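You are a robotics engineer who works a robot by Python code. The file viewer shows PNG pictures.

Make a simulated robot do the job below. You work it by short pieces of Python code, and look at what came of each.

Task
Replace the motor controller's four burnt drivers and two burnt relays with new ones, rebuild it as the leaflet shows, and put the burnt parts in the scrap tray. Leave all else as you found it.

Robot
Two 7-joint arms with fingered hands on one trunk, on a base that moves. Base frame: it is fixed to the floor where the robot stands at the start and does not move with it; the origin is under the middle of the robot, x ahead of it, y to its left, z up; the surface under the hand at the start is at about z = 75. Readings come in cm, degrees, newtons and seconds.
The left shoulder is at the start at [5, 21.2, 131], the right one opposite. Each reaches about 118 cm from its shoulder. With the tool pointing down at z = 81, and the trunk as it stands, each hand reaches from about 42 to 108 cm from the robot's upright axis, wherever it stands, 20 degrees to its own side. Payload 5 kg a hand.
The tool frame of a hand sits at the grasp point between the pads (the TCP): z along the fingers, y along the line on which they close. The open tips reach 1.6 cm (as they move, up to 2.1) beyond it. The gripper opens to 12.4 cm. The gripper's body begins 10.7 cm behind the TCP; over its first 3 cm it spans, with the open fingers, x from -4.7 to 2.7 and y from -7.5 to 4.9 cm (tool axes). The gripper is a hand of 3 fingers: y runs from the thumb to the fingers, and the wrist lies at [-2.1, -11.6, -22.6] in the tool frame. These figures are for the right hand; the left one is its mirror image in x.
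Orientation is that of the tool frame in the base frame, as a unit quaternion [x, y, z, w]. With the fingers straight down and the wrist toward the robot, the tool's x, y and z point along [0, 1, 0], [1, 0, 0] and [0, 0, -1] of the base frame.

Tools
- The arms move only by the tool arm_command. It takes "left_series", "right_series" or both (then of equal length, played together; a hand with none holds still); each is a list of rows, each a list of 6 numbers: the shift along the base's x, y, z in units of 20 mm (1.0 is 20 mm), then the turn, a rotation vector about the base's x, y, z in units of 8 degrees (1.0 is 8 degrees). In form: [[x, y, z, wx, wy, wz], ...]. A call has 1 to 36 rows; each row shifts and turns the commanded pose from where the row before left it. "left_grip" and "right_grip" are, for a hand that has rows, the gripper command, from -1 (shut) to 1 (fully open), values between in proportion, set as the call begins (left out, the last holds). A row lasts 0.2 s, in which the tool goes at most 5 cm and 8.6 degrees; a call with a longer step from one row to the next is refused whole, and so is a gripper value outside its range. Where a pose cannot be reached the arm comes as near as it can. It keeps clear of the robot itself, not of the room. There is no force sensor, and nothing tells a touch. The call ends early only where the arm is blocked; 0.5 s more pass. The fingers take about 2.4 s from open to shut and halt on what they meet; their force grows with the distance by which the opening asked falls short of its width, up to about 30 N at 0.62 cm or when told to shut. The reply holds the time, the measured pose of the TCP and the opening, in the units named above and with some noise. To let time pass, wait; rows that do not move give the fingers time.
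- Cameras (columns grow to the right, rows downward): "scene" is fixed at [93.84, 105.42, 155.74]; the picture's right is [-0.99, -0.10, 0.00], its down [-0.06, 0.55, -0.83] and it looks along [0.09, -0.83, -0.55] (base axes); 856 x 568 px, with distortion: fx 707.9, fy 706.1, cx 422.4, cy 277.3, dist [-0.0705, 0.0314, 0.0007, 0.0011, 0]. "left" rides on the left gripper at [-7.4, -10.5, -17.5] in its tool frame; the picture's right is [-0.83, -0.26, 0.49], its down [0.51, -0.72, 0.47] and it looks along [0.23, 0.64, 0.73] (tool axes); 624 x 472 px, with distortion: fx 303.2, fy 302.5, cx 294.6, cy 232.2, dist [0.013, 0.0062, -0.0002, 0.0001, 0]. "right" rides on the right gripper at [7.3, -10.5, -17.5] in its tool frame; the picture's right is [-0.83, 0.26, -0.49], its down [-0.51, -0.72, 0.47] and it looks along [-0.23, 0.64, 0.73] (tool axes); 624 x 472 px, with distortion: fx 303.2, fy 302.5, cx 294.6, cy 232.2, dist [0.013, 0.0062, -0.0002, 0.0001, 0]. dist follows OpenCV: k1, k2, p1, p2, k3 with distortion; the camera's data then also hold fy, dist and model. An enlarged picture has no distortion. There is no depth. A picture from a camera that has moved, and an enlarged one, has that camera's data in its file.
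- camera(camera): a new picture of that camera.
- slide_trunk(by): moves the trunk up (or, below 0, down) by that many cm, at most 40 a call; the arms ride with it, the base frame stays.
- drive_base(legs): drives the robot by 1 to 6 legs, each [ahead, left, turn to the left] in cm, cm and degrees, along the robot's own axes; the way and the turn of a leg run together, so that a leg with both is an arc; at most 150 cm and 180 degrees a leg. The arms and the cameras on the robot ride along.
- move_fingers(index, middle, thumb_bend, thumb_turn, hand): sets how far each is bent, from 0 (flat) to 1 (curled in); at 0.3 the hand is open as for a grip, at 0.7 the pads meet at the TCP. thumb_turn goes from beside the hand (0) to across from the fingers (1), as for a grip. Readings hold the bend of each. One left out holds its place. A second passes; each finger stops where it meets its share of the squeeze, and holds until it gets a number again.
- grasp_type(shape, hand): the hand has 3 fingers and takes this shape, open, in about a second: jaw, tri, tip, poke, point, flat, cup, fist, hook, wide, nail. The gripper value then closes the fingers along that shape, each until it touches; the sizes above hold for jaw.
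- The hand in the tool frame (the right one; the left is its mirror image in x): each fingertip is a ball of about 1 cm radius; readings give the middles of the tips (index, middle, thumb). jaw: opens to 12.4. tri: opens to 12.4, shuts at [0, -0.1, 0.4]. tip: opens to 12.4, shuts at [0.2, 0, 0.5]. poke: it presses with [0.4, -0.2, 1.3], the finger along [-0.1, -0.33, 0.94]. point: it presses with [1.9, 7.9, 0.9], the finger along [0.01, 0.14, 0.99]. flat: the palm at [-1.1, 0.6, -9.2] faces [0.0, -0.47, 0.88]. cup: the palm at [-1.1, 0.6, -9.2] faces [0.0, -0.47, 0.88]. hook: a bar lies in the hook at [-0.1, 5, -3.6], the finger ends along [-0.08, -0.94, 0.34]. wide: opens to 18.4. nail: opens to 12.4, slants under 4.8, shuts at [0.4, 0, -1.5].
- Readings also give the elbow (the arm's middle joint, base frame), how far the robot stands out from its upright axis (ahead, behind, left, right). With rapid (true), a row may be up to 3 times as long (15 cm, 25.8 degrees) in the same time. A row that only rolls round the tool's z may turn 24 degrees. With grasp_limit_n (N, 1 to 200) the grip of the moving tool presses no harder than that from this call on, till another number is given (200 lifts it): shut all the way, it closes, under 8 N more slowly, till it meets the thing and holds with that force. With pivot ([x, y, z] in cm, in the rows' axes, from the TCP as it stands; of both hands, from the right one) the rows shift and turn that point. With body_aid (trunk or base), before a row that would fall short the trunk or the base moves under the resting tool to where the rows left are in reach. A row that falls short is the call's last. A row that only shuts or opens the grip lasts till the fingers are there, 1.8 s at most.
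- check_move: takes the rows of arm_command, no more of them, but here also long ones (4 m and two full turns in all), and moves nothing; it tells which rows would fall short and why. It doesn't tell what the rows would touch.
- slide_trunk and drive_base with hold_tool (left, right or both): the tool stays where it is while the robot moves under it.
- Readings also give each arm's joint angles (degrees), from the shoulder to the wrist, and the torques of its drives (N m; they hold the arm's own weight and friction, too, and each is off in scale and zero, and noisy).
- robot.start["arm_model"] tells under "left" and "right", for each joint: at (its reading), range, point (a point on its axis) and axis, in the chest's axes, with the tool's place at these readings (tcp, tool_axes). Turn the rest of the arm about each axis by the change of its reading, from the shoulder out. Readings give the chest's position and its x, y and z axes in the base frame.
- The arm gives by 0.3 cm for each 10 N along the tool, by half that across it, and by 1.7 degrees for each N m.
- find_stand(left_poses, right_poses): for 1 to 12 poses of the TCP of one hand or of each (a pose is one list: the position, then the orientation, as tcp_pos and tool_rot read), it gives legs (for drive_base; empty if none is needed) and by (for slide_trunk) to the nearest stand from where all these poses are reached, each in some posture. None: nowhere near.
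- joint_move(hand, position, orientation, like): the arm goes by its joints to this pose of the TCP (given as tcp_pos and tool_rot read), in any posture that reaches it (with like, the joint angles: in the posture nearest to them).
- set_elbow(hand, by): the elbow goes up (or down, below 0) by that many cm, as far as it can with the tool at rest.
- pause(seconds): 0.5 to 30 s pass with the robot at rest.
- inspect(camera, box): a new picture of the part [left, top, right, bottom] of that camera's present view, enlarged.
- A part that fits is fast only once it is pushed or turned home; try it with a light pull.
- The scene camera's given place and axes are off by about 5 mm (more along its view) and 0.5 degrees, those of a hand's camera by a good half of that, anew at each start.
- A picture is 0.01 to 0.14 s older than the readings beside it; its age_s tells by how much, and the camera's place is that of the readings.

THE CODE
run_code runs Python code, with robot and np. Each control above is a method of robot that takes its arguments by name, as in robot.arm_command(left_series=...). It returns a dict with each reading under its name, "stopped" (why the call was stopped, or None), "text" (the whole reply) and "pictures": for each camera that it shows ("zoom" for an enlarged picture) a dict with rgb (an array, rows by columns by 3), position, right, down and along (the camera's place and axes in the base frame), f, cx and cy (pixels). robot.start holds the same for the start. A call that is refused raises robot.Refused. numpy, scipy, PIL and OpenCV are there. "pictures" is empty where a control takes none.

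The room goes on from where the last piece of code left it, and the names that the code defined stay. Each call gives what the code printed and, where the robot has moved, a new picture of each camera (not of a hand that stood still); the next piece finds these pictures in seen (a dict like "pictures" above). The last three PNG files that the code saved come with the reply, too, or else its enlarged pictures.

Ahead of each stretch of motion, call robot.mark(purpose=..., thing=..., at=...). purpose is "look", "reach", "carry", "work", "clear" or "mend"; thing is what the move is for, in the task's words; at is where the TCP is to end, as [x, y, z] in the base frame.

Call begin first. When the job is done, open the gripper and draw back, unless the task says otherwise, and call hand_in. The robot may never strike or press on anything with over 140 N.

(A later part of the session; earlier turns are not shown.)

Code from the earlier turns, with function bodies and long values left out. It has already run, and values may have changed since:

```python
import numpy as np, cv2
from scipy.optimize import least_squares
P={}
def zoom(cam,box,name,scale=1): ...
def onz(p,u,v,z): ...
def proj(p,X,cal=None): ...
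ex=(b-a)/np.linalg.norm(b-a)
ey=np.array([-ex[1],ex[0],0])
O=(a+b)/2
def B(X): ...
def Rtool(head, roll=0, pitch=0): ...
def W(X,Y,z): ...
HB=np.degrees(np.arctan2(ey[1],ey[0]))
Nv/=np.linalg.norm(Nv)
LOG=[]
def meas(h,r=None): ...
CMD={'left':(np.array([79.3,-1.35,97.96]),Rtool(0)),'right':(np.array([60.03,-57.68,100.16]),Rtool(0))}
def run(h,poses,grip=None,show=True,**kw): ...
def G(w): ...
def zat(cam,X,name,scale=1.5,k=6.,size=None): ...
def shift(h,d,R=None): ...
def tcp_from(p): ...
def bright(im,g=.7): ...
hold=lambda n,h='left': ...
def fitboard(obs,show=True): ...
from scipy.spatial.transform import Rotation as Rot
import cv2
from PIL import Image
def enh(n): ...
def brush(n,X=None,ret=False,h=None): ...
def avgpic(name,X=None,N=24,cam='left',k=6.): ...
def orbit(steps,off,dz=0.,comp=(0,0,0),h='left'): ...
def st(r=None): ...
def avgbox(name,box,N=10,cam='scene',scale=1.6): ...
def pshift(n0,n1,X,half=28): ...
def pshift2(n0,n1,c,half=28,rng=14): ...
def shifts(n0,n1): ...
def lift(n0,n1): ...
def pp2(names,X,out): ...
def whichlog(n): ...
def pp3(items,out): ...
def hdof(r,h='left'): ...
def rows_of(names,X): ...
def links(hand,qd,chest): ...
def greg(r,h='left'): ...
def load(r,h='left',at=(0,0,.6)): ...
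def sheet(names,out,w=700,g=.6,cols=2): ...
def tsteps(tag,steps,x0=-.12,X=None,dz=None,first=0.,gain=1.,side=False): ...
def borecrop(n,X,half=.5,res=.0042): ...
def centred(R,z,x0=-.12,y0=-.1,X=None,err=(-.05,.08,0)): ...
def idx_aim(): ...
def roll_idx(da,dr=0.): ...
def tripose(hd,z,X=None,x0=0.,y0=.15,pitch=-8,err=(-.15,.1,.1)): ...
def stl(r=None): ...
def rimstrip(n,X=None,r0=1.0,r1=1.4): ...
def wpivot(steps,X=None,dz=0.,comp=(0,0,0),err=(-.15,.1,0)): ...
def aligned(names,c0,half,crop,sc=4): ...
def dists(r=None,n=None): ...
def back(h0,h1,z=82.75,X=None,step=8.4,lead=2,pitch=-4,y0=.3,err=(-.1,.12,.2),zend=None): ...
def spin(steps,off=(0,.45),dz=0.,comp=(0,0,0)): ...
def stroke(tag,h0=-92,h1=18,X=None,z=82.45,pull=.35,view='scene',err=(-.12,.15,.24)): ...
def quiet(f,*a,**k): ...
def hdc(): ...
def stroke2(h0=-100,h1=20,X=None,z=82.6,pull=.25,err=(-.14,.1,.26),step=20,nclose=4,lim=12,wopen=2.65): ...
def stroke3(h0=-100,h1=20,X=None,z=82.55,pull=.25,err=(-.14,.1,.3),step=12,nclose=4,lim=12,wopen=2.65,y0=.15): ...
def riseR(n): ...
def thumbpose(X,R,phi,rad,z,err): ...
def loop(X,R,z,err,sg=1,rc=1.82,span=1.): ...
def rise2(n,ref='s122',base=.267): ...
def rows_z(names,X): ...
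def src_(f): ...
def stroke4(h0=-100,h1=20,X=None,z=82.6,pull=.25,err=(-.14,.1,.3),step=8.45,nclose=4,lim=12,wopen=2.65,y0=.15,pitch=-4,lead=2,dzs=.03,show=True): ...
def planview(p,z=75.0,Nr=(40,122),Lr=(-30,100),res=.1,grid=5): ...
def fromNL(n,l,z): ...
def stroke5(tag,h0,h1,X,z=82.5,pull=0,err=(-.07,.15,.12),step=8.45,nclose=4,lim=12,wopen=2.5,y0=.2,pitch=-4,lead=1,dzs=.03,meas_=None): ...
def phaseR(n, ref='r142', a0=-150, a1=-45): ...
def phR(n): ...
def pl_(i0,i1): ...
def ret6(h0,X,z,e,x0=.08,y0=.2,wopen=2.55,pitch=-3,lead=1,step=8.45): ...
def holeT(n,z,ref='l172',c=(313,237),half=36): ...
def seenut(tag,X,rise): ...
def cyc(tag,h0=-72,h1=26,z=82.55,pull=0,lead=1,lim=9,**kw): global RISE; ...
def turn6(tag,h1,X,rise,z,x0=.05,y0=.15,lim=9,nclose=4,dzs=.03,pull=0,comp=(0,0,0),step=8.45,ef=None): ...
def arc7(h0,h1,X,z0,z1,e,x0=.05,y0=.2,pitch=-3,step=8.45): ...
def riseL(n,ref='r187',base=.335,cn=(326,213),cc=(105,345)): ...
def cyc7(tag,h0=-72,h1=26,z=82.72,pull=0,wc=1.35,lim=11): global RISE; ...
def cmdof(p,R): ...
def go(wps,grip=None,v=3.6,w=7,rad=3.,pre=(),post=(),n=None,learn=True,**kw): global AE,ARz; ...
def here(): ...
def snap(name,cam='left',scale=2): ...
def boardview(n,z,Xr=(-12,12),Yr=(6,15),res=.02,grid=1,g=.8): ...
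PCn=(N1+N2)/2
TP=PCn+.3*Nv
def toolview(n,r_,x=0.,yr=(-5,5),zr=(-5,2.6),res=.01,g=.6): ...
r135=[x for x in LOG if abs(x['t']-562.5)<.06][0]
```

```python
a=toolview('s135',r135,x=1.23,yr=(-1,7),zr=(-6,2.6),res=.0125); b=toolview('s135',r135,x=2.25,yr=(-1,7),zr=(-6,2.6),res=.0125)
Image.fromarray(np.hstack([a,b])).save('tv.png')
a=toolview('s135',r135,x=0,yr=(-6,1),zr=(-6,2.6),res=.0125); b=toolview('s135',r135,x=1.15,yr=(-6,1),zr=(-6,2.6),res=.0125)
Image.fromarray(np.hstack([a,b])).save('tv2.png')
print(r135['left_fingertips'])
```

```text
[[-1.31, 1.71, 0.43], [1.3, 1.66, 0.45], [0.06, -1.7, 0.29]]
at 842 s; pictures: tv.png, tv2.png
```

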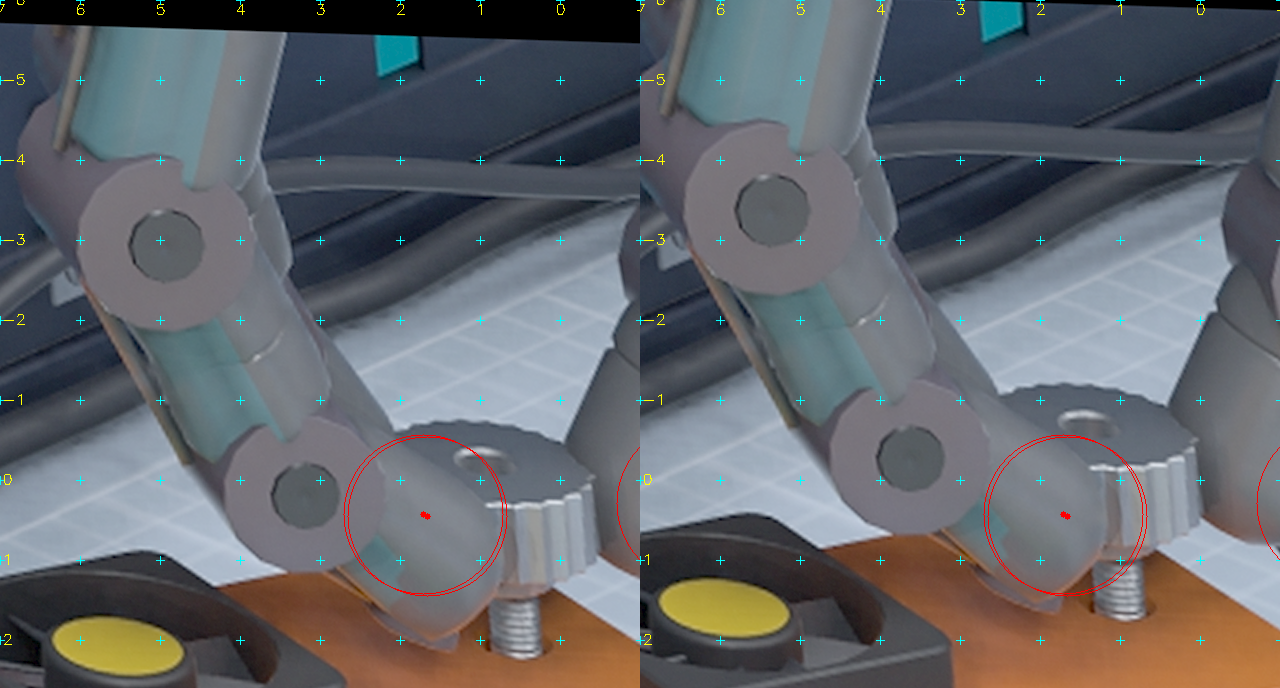

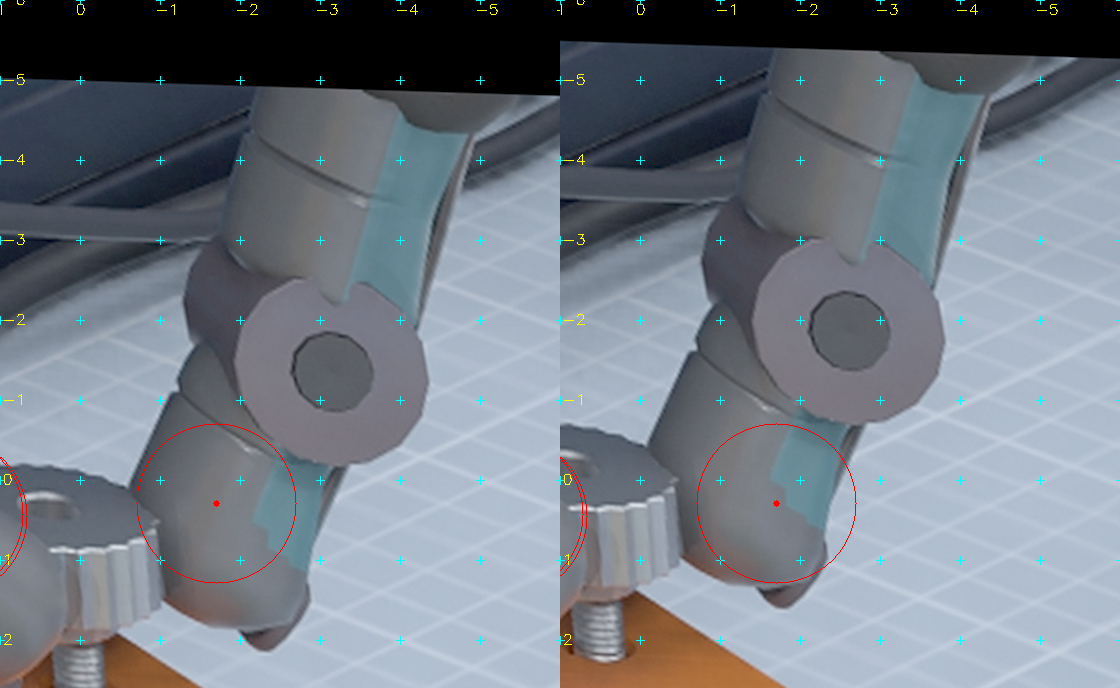

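```python
JX=[-5.63,-1.88,1.88,5.63]; JY=10.55
p0,R0=here(); Rd=Rtool(HB,0,3)
robot.mark(purpose='reach',thing='burnt driver J4',at=list(np.round(W(JX[3],JY+.4,79.3),1)))
r=go([(p0+[0,0,5.5],R0)],v=3.,learn=False)
r=go([(fromNL(86,27,86),Rtool(-52,0,1)),(W(JX[3],JY+.4,85),Rd),(W(JX[3],JY+.4,81.6),Rd)],grip=G(2.5))
snap('f210'); zat('left',W(JX[3]-.5,JY-1,78),'l210',1.8,4)
```

```text
rows 4 clear (np.float64(7.1), 'wbook') row 0 q [  98.   61. -121.  138.   12.  -71.  101.]
   err [ 0.04  0.38 -0.39] [-0.16 -0.11  0.06]
843.1 [69.03, -15.19, 82.71] hd -41 w 6.47 I -1.12 4.23 0.51 M 1.15 4.12 0.49 T 0.0 -4.28 0.42 F [ 0.5 -0.5  0.2] el 123.81
rows 16 clear (np.float64(5.0), 'wbook') row 5 q [ 105.   18. -117.   63.   73.  -34.   45.]
   err [ 0.1   0.33 -0.22] [0.17 0.16 0.14]
846.7 [91.04, -56.41, 81.66] hd -59 w 2.56 I -1.28 2.17 0.54 M 1.23 2.18 0.47 T 0.05 -2.32 0.34 F [-0.5 -0.3  0.2] el 124.95
at 847 s; pictures: scene, left, f210.png, l210.png
```

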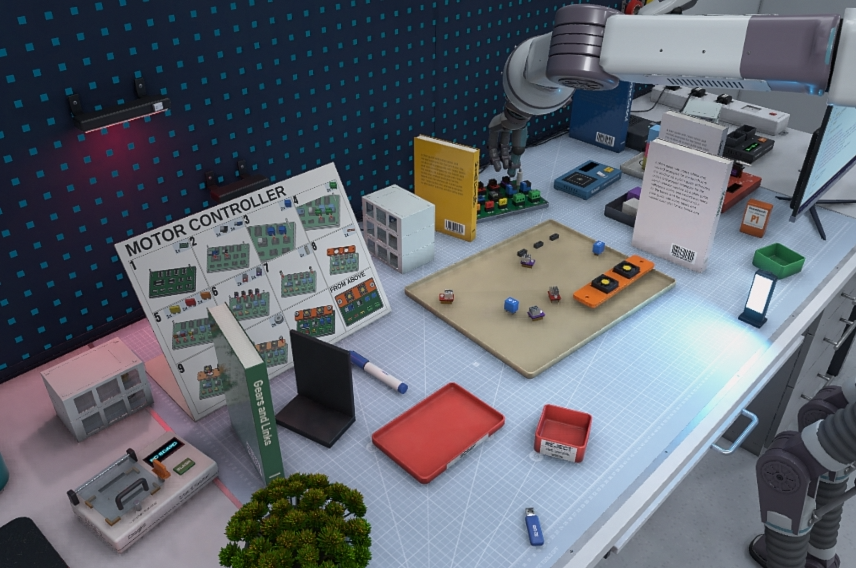

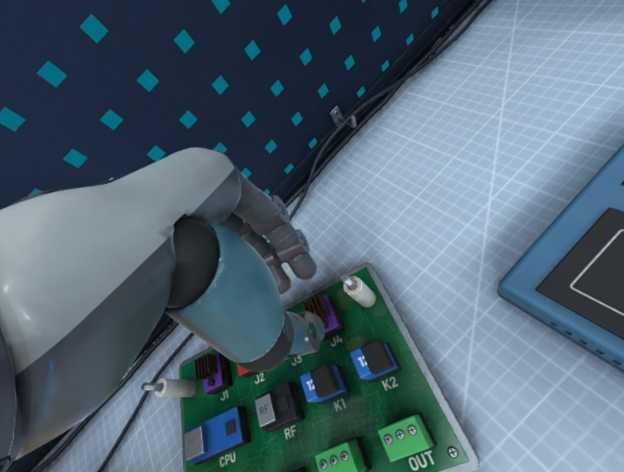

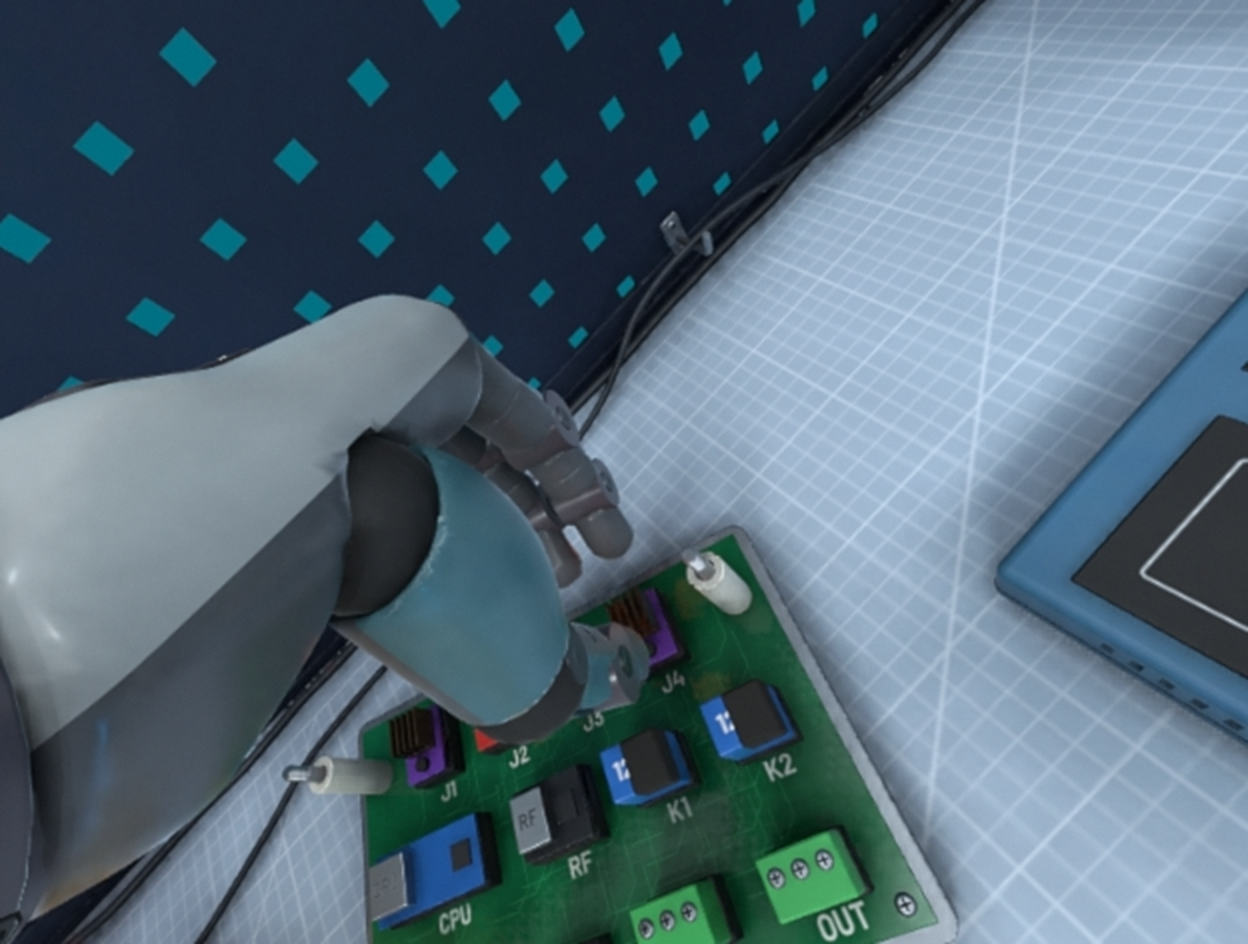

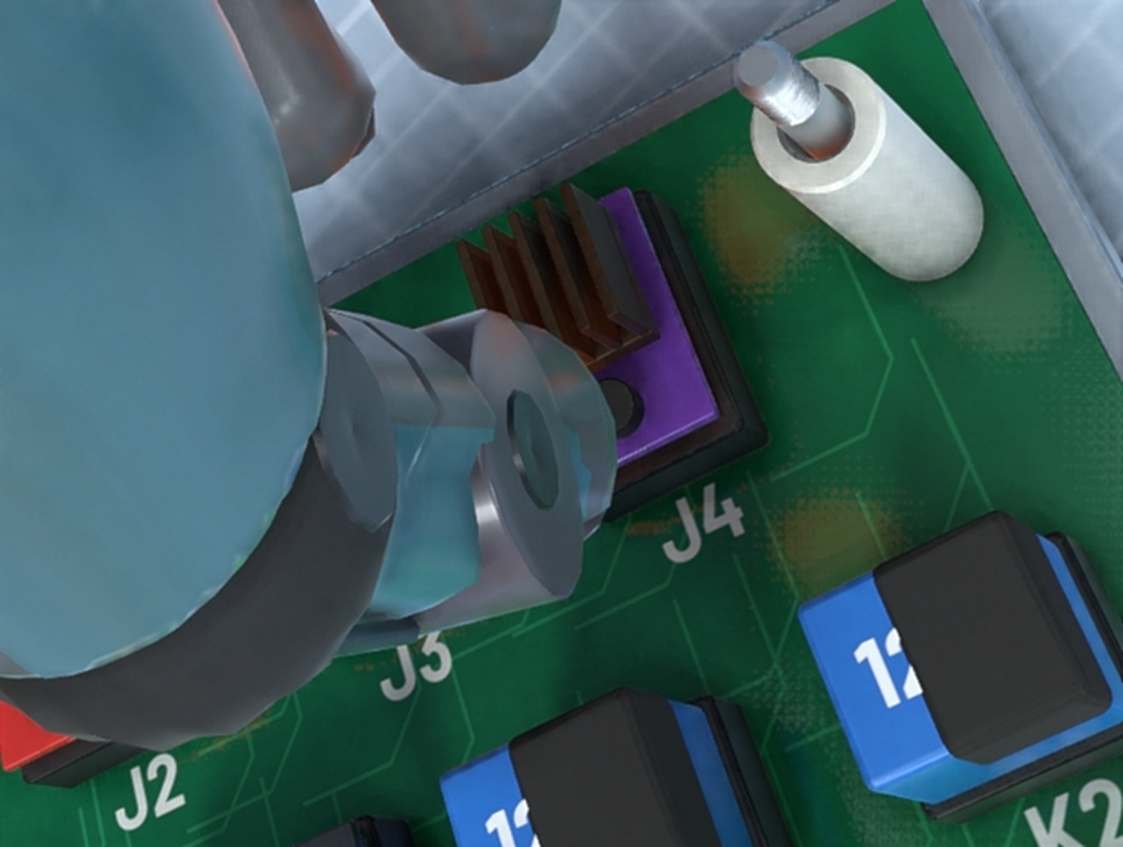

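```python
fitboard({'f210':{'scIN':(668,920),'scOUT':(800,869),'scFR':(906,904),'RF':(528,821),'CPU':(385,887)},'f200':{'scIN':(846,832),'scOUT':(988,778),'scFR':(1094,823),'RF':(680,752),'CPU':(532,819)},'f187':{'scIN':(1143,564),'scFL':(826,916),'RF':(898,570),'CPU':(744,693)}}); print(O,HB)
for nm,u,v,z in [('pcb BR',626,187,77.4),('pcb FR',718,418,77.4),('hs BR',566,183,78.65),('hs BL',458,241,78.65),('hs FR',609,315,78.65),('sock FR bottom',768,440,76.15),('stud',763,66,81.38),('K2 BL',800,605,79.0),('K2 FL',872,788,79.),('K1 BL',441,776,79.)]: print(nm,np.round(B(onz('l210',u,v,z)),2))
print(B(tcp_from('l210')[0]))
Image.fromarray(np.vstack([boardview('l210',76.15,(0,11),(4,13),.0125)])).save('bv.png')
```

```text
b [ 90.211 -44.178 -58.705] +- [0.069 0.064 0.146]
dpleft_7985_-5205_9977 [ 0.098  0.014  0.06   0.002 -0.009  0.02 ] +- [0.069 0.072 0.078 0.059 0.059 0.06 ]
dpleft_8368_-4733_10130 [ 0.026  0.067 -0.054  0.014 -0.006  0.003] +- [0.069 0.07  0.076 0.059 0.059 0.059]
dpleft_9289_-3921_9949 [-0.103 -0.029  0.048 -0.012  0.01  -0.013] +- [0.075 0.066 0.075 0.059 0.059 0.06 ]
rms 0.47305213615899006
[ 90.211 -44.178   0.   ] -58.704814500575175
pcb BR [ 6.63 11.96 77.4 ]
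pcb FR [ 6.61  9.12 77.4 ]
hs BR [ 6.35 11.76 78.65]
hs BL [ 4.93 11.77 78.65]
hs FR [ 6.27 10.19 78.65]
sock FR bottom [ 6.7   9.08 76.15]
stud [ 9.4  10.52 81.38]
K2 BL [ 7.11  6.66 79.  ]
K2 FL [ 7.09  5.01 79.  ]
K1 BL [ 3.06  6.67 79.  ]
[ 5.685 10.865 81.773]
at 847 s; pictures: bv.png
```

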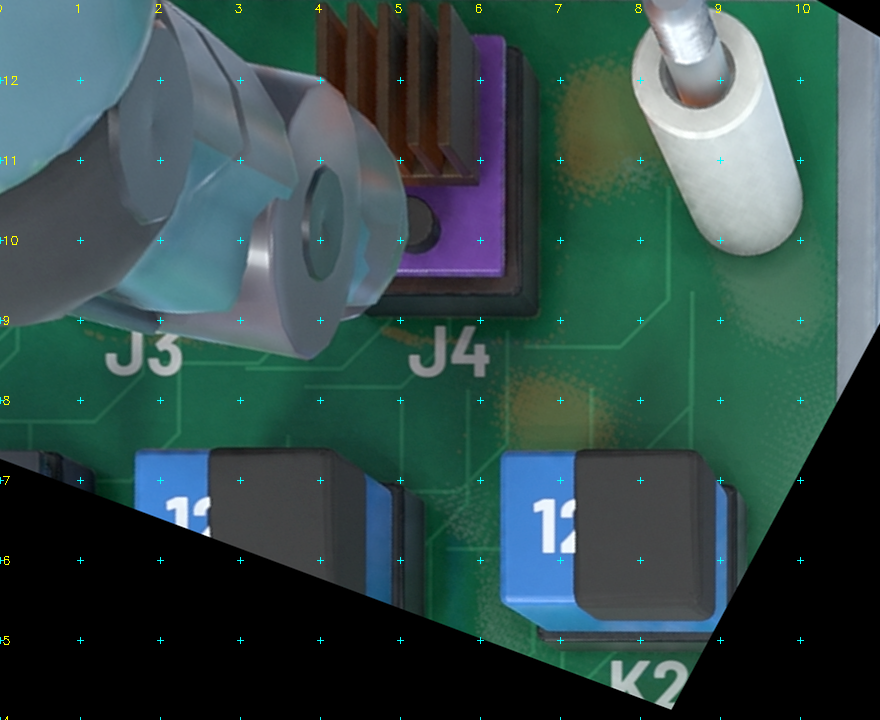

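```python
JX=[-5.64,-1.88,1.88,5.64]; JY=10.53
Rd=Rtool(HB,0,3); AE=tcp_from('l210')[0]-CMD['left'][0]
r=go([(W(JX[3],JY+.47,79.33),Rd)],v=1.3); print(B(np.array(r['left_tcp_pos'])))
zat('right',W(JX[3],JY,78.5),'r211',1.3,10); zat('left',W(JX[3],JY,78),'l211',1.3,5)
```

```text
rows 4 clear (np.float64(6.4), 'wall') row 1 q [ 103.   17. -117.   61.   72.  -33.   44.]
   err [-0.15  0.3  -0.36] [0.14 0.27 0.23]
847.9 [90.89, -56.53, 79.08] hd -59 w 2.56 I -1.28 2.17 0.54 M 1.23 2.18 0.47 T 0.05 -2.32 0.34 F [ 0.  -0.1  0. ] el 122.9
[ 5.836 10.907 79.08 ]
at 848 s; pictures: scene, left, r211.png, l211.png
```

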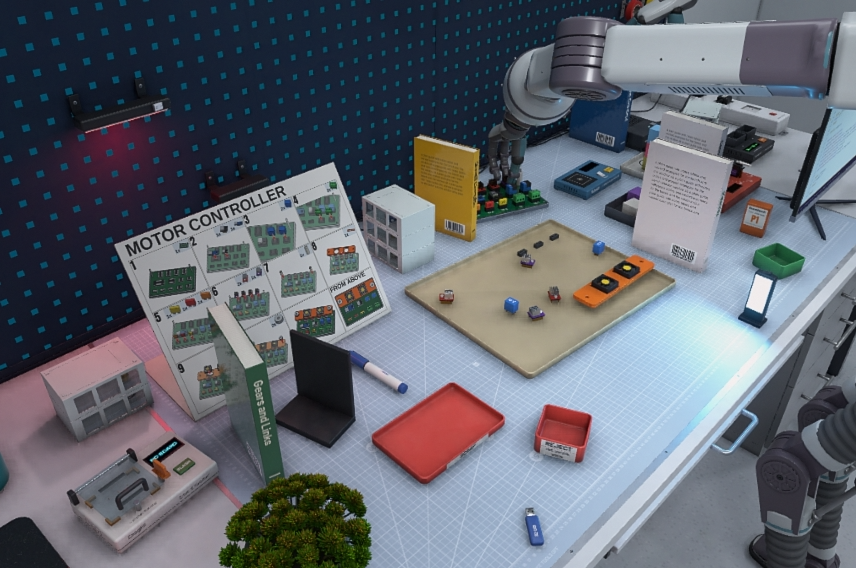

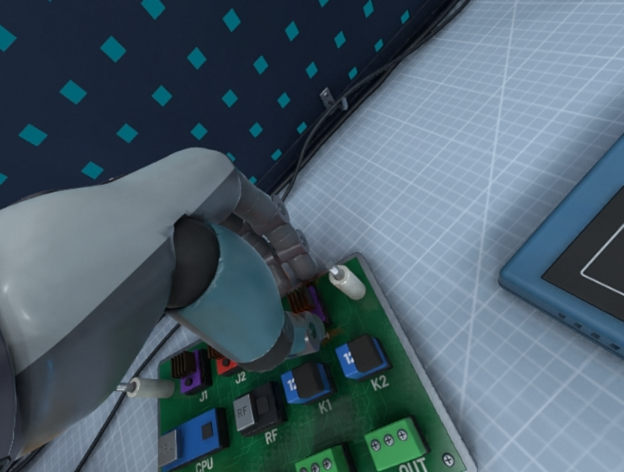

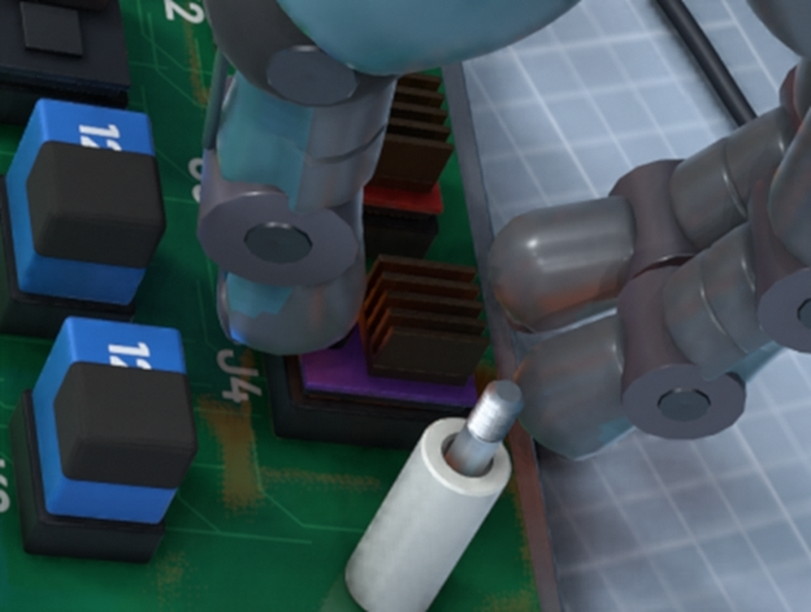

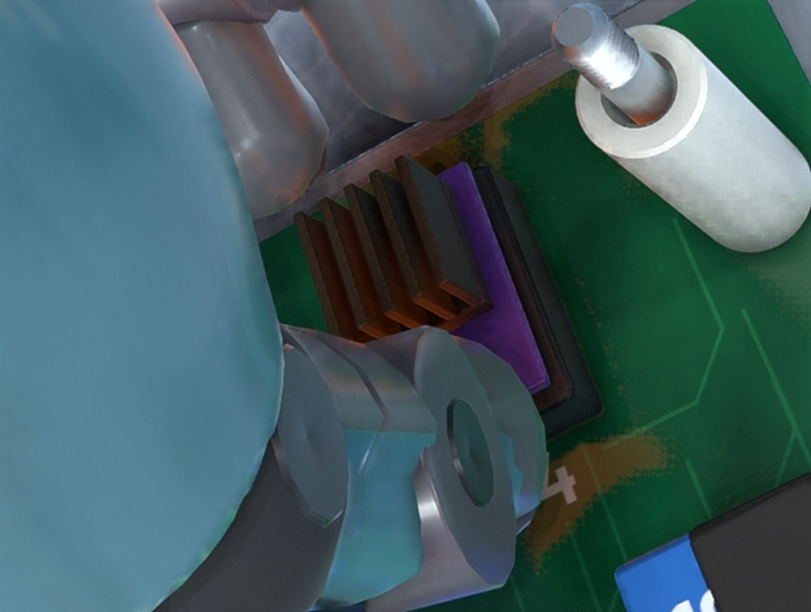

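```python
def handpose(n,feats,show=True,sp=.09,sr=.12):
    # feats: list of (board xyz,(u,v)); returns true TCP pose (board held fixed)
    pic=P[n]; p,R=tcp_from(n); X=np.array([W(*f[0]) for f in feats]); uv=np.array([f[1] for f in feats],float); f_=pic['f']*pic.get('scale',1)
    def res(x):
        Rc_=Rot.from_rotvec(np.radians(x[3:])).as_matrix(); Xe=(X-p-x[:3])@Rc_+p
        return np.concatenate([((proj(pic,Xe)-uv)/(f_/22*.025)).ravel(),x[:3]/sp,x[3:]/sr])
    s=least_squares(res,np.zeros(6)); x=s.x; e=res(x)[:-6]*.025
    if show: print('  corr',np.round(x,2),'rms cm',round(float(np.sqrt(np.mean(e**2))),3),'TCP board',np.round(B(p+x[:3]),2))
    return p+x[:3],Rot.from_rotvec(np.radians(x[3:])).as_matrix()@R
pt,Rt_=handpose('l211',[((6.35,11.76,78.65),(402,156)),((4.93,11.77,78.65),(296,213)),((6.33,10.19,78.65),(414,298)),((6.63,11.95,77.4),(466,162)),((6.62,9.12,77.4),(549,386)),((9.4,10.52,81.38),(580,25)),((7.11,6.66,79),(617,570)),((6.7,9.08,76.15),(603,410))])
AE=pt-CMD['left'][0]; print(AE)
```

```text
corr [ 0.05  0.07 -0.16  0.   -0.03 -0.04] rms cm 0.091 TCP board [ 5.76 10.98 79.13]
[-0.057  0.277 -0.305]
at 848 s; pictures: none, as the robot has not moved
```

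```python
robot.mark(purpose='work',thing='burnt driver J4',at=list(np.round(W(JX[3],JY+.45,81.5),1)))
s_=shift('left',-.1*ex+[0,0,.15])
r=quiet(run,'left',[s_]*4,grip=G(.55),grasp_limit_n=22,show=False); stl(); print(B(np.array(r['left_tcp_pos'])))
zat('right',W(JX[3],JY,78.5),'r212',1.3,10); zat('left',W(JX[3],JY,78),'l212',1.3,5)
```

```text
849.1 [91.09, -56.45, 79.26] hd -59 w 1.17 I -1.18 1.42 0.54 M 1.29 1.44 0.55 T 0.02 -1.55 0.28 F [ 0.6 -0.5 -0.6] el 123.24
[ 5.624 10.943 79.26 ]
at 849 s; pictures: scene, left, r212.png, l212.png
```

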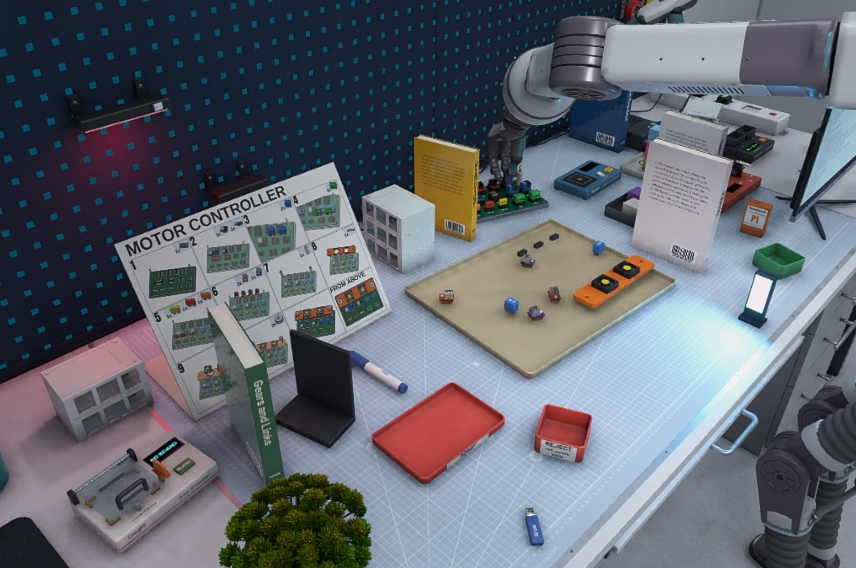

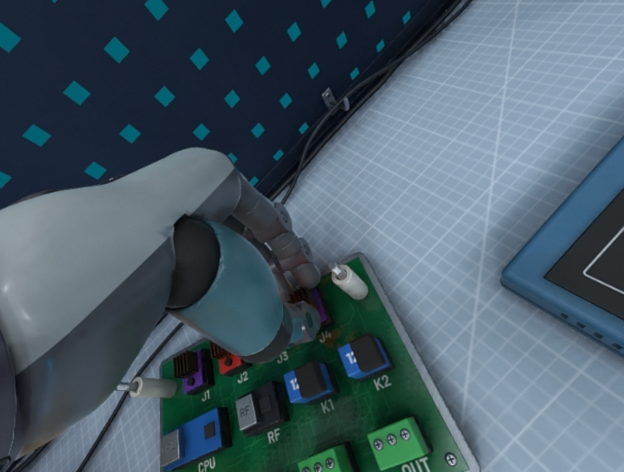

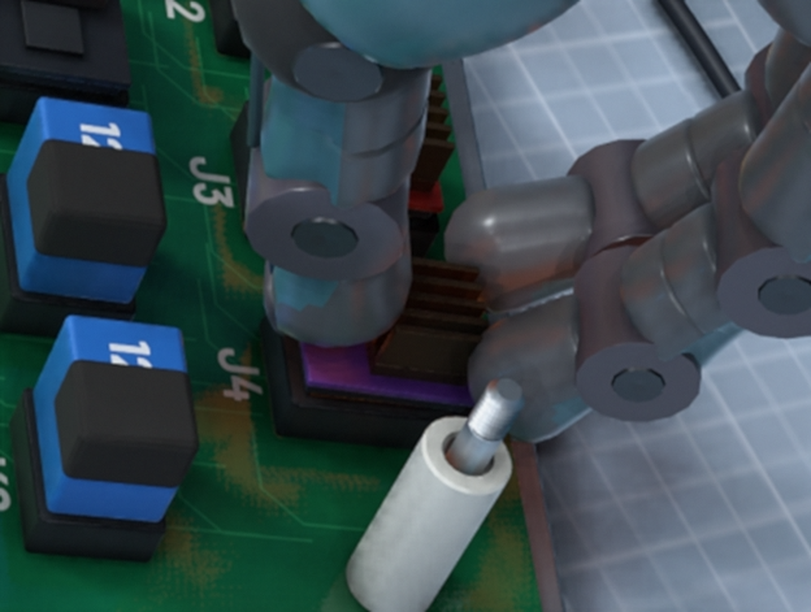

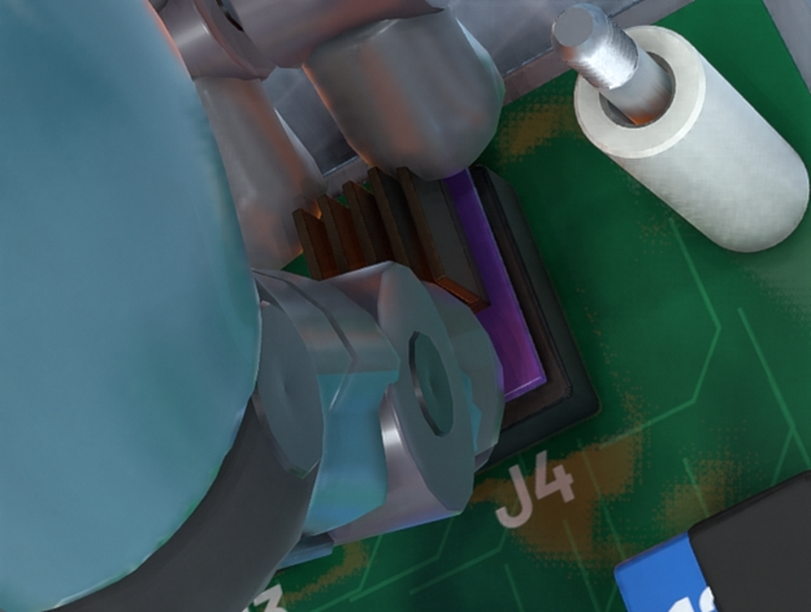

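```python
r=quiet(run,'left',[shift('left',[0,0,d_]) for d_ in (.2,.45)],show=False); stl(); zat('right',W(JX[3],JY,78.5),'r213',1.3,10)
```

```text
850.0 [91.1, -56.47, 79.38] hd -59 w 0.85 I -1.24 1.5 0.51 M 1.22 0.4 -0.08 T 0.03 -1.45 0.29 F [ 2.1  1.7 -5.4] el 123.02
at 850 s; pictures: scene, r213.png
```

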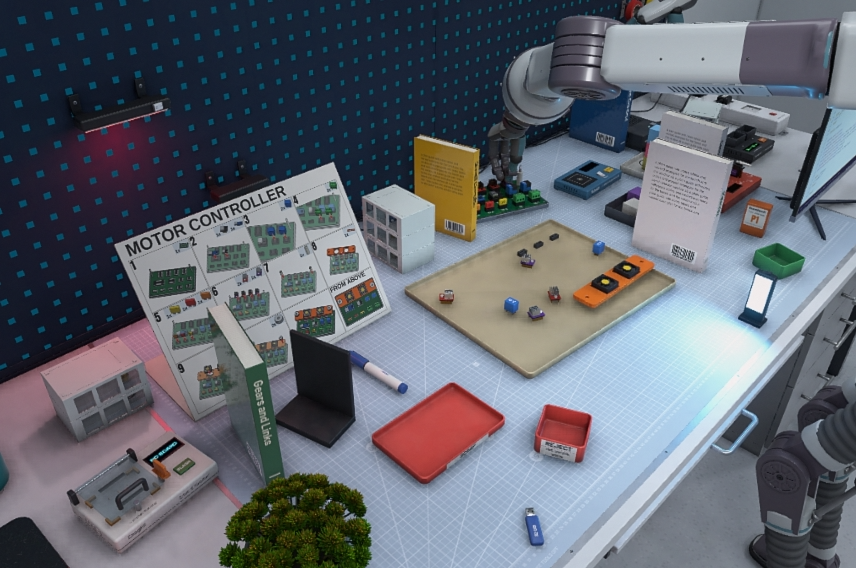

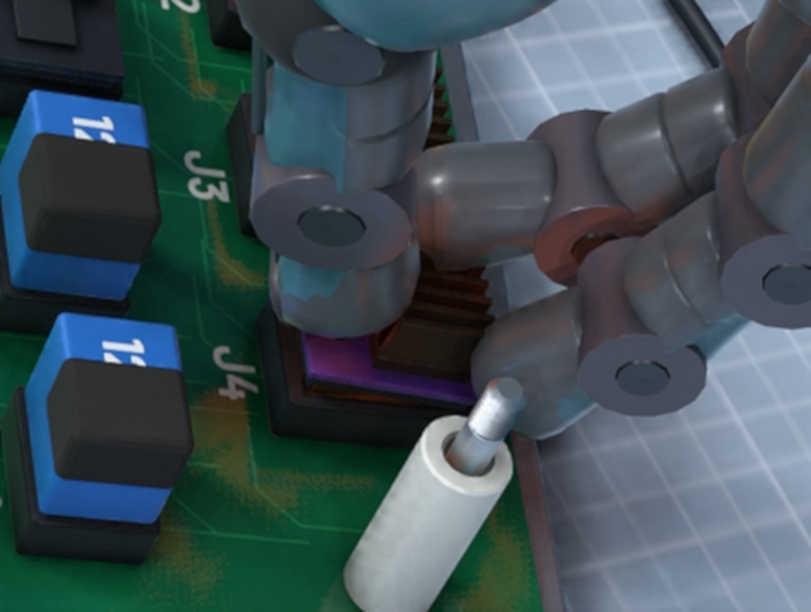

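```python
robot.mark(purpose='mend',thing='burnt driver J4',at=list(np.round(W(JX[3],JY+.45,79.3),1)))
s_=shift('left',[0,0,-.45])
r=quiet(run,'left',[shift('left',[0,0,-.2]),s_,s_],grip=G(2.2),show=False); stl()
zat('right',W(JX[3],JY,78.5),'r214',1.3,10); zat('left',W(JX[3],JY,78),'l214',1.3,5); zat('scene',W(JX[3],JY,78),'s214',1.,16)
```

```text
851.1 [91.13, -56.54, 79.1] hd -59 w 2.15 I -1.19 2.23 0.51 M 1.17 1.94 0.26 T -0.01 -2.23 0.34 F [-0.2  0.5  0.4] el 122.81
at 851 s; pictures: scene, left, r214.png, l214.png, s214.png
```

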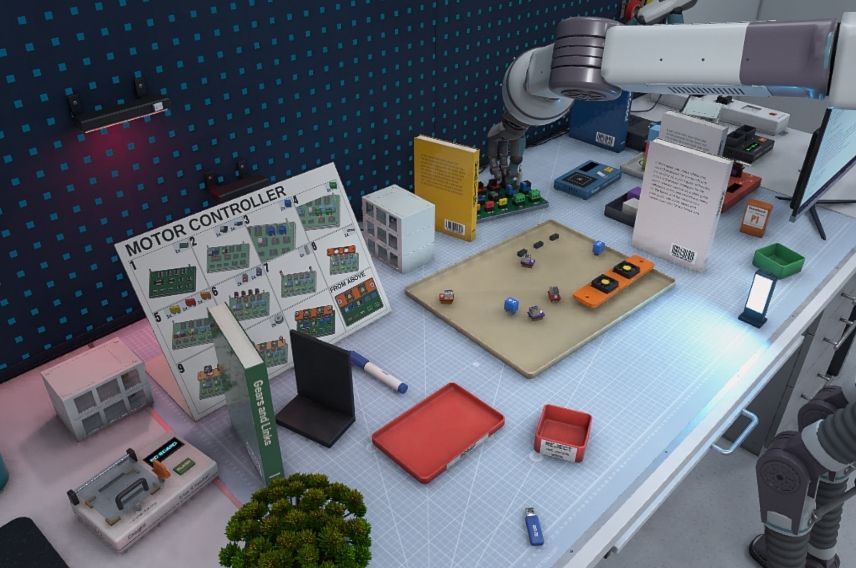

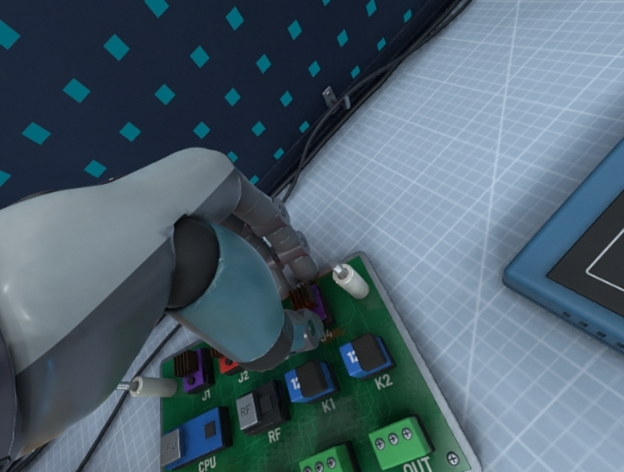

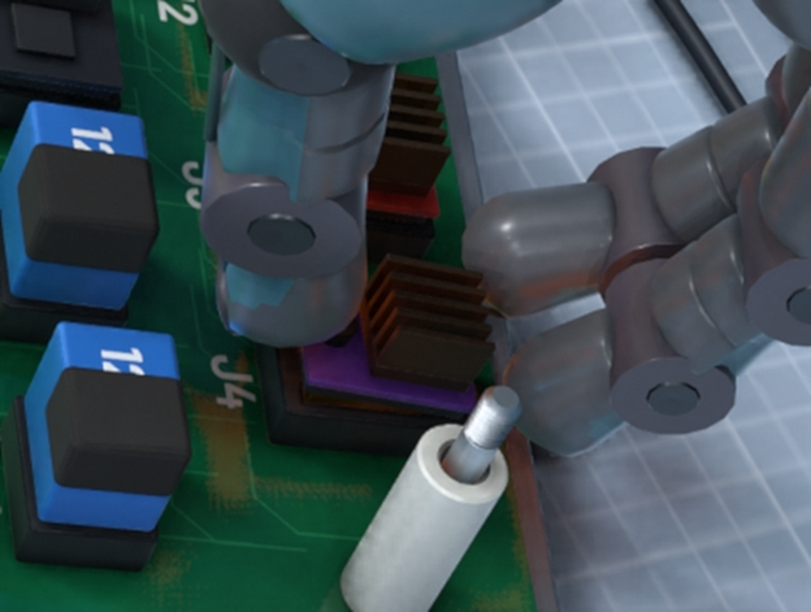

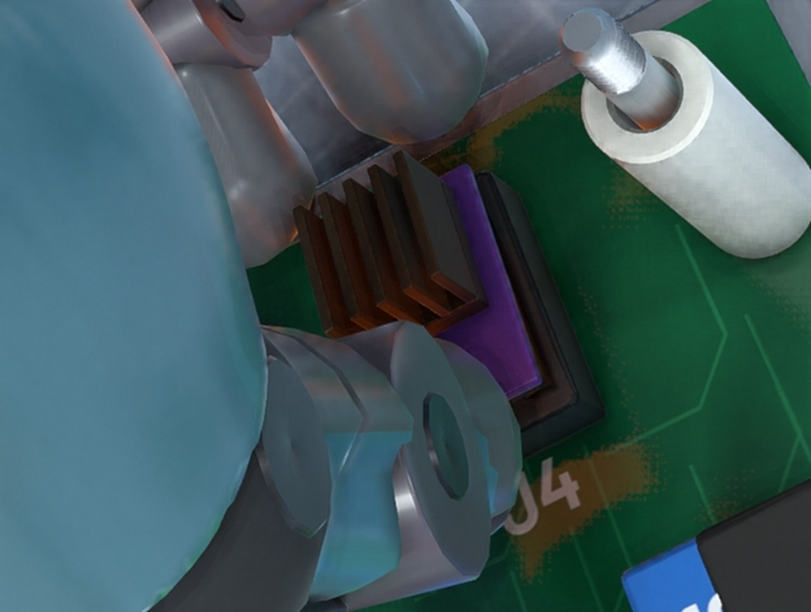

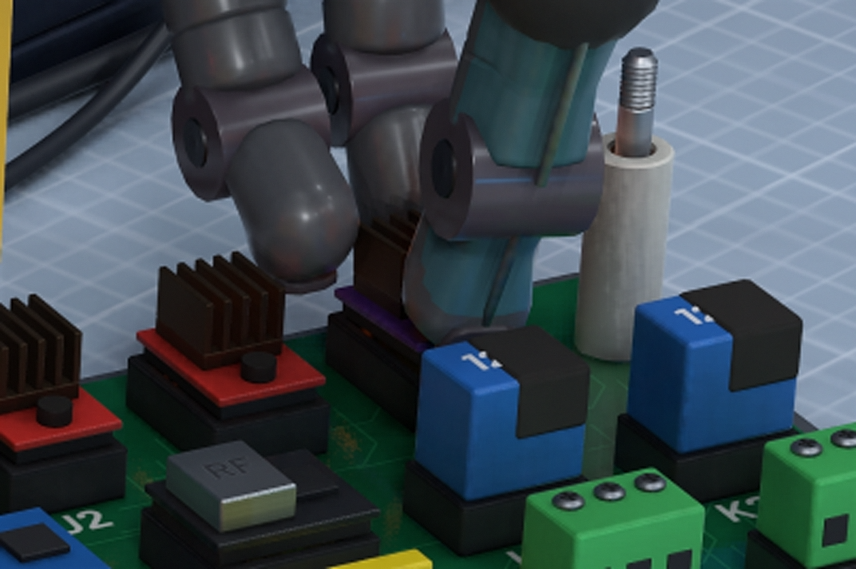

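```python
s_=shift('left',.08*ey+[0,0,.12])
r=quiet(run,'left',[s_]*2,grip=G(2.8),show=False)
r=quiet(run,'left',hold(4),grip=-1,grasp_limit_n=14,show=False); stl(); zat('scene',W(JX[3],JY,78),'s215',1.,16)
r=quiet(run,'left',[shift('left',[0,0,d_]) for d_ in (.2,.45)],show=False); stl(); zat('right',W(JX[3],JY,78.5),'r215',1.3,10); zat('scene',W(JX[3],JY,78),'s216',1.,16)
```

```text
853.7 [91.15, -56.65, 79.31] hd -58 w 0.86 I -1.26 1.45 0.49 M 1.24 0.57 0.17 T 0.04 -1.59 0.31 F [0.3 1.1 0.2] el 122.85
854.4 [91.19, -56.5, 79.49] hd -58 w 0.76 I -1.17 1.47 0.58 M 1.34 0.54 0.27 T 0.04 -1.59 0.31 F [ 1.   1.8 -6.9] el 123.14
at 854 s; pictures: scene, left, s215.png, r215.png, s216.png
```

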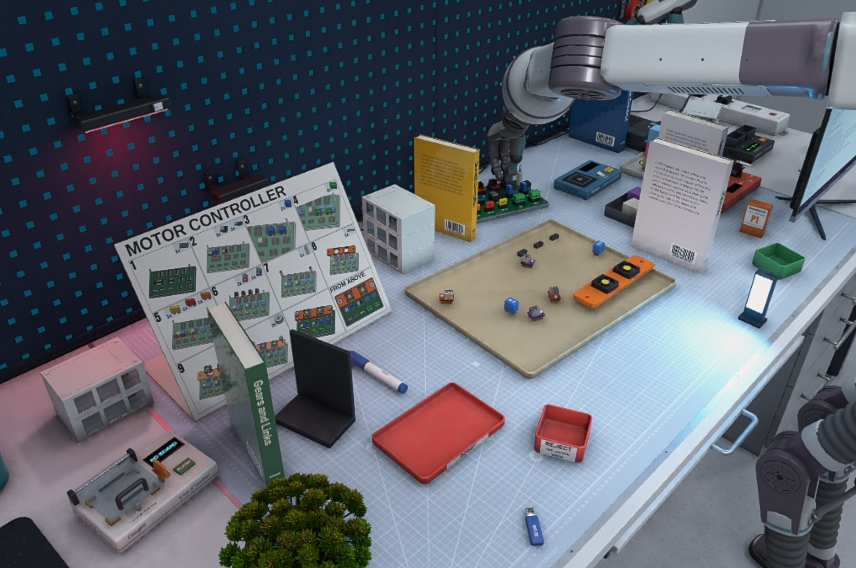

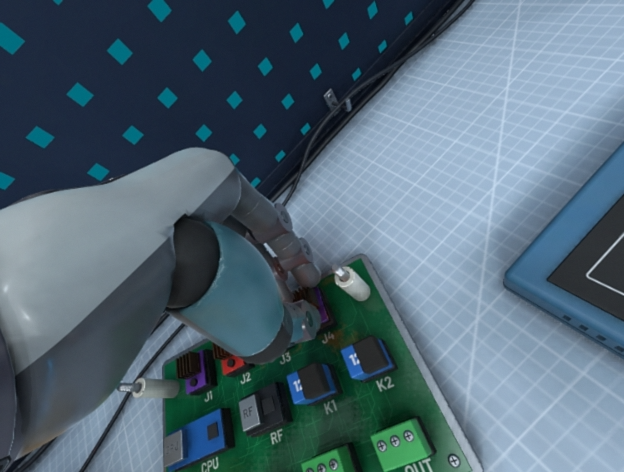

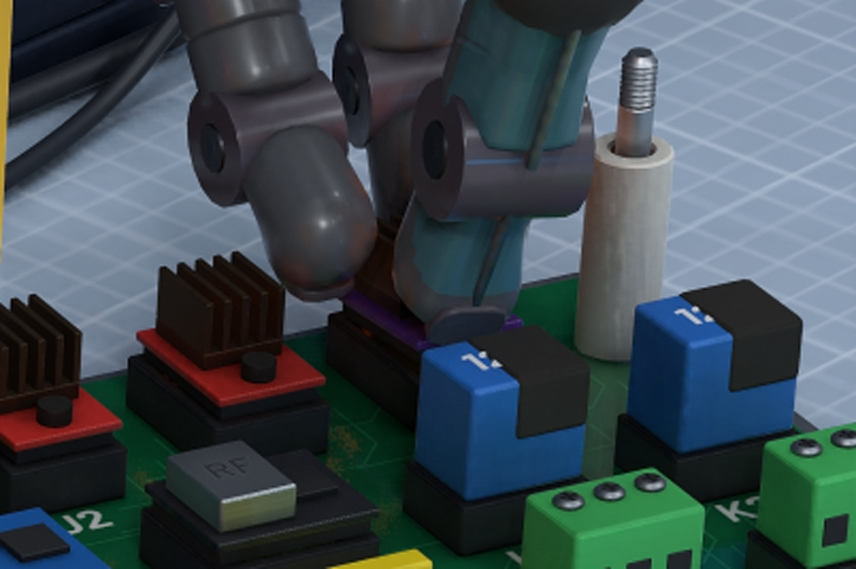

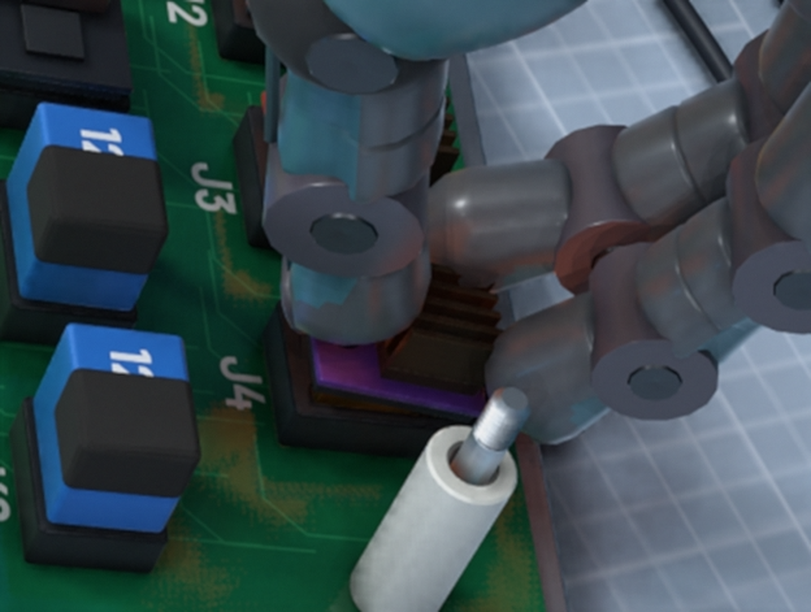

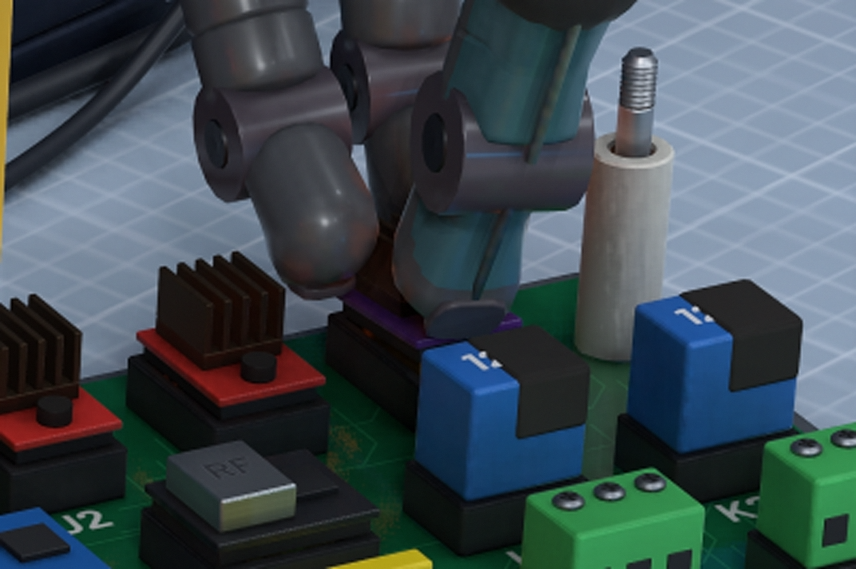

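```python
r=quiet(run,'left',[shift('left',-.15*ey+[0,0,.05]),shift('left',-.32*ey+[0,0,.12])],show=False); stl(); zat('right',W(JX[3],JY,78.5),'r217',1.3,10); zat('left',W(JX[3],JY,78),'l217',1.3,5)
```

```text
855.1 [91.11, -56.39, 79.82] hd -59 w 0.37 I -1.34 1.58 0.61 M 1.22 0.68 0.37 T -0.05 -1.4 0.32 F [-0.2 -1.3 -5.1] el 123.41
at 855 s; pictures: scene, left, r217.png, l217.png
```

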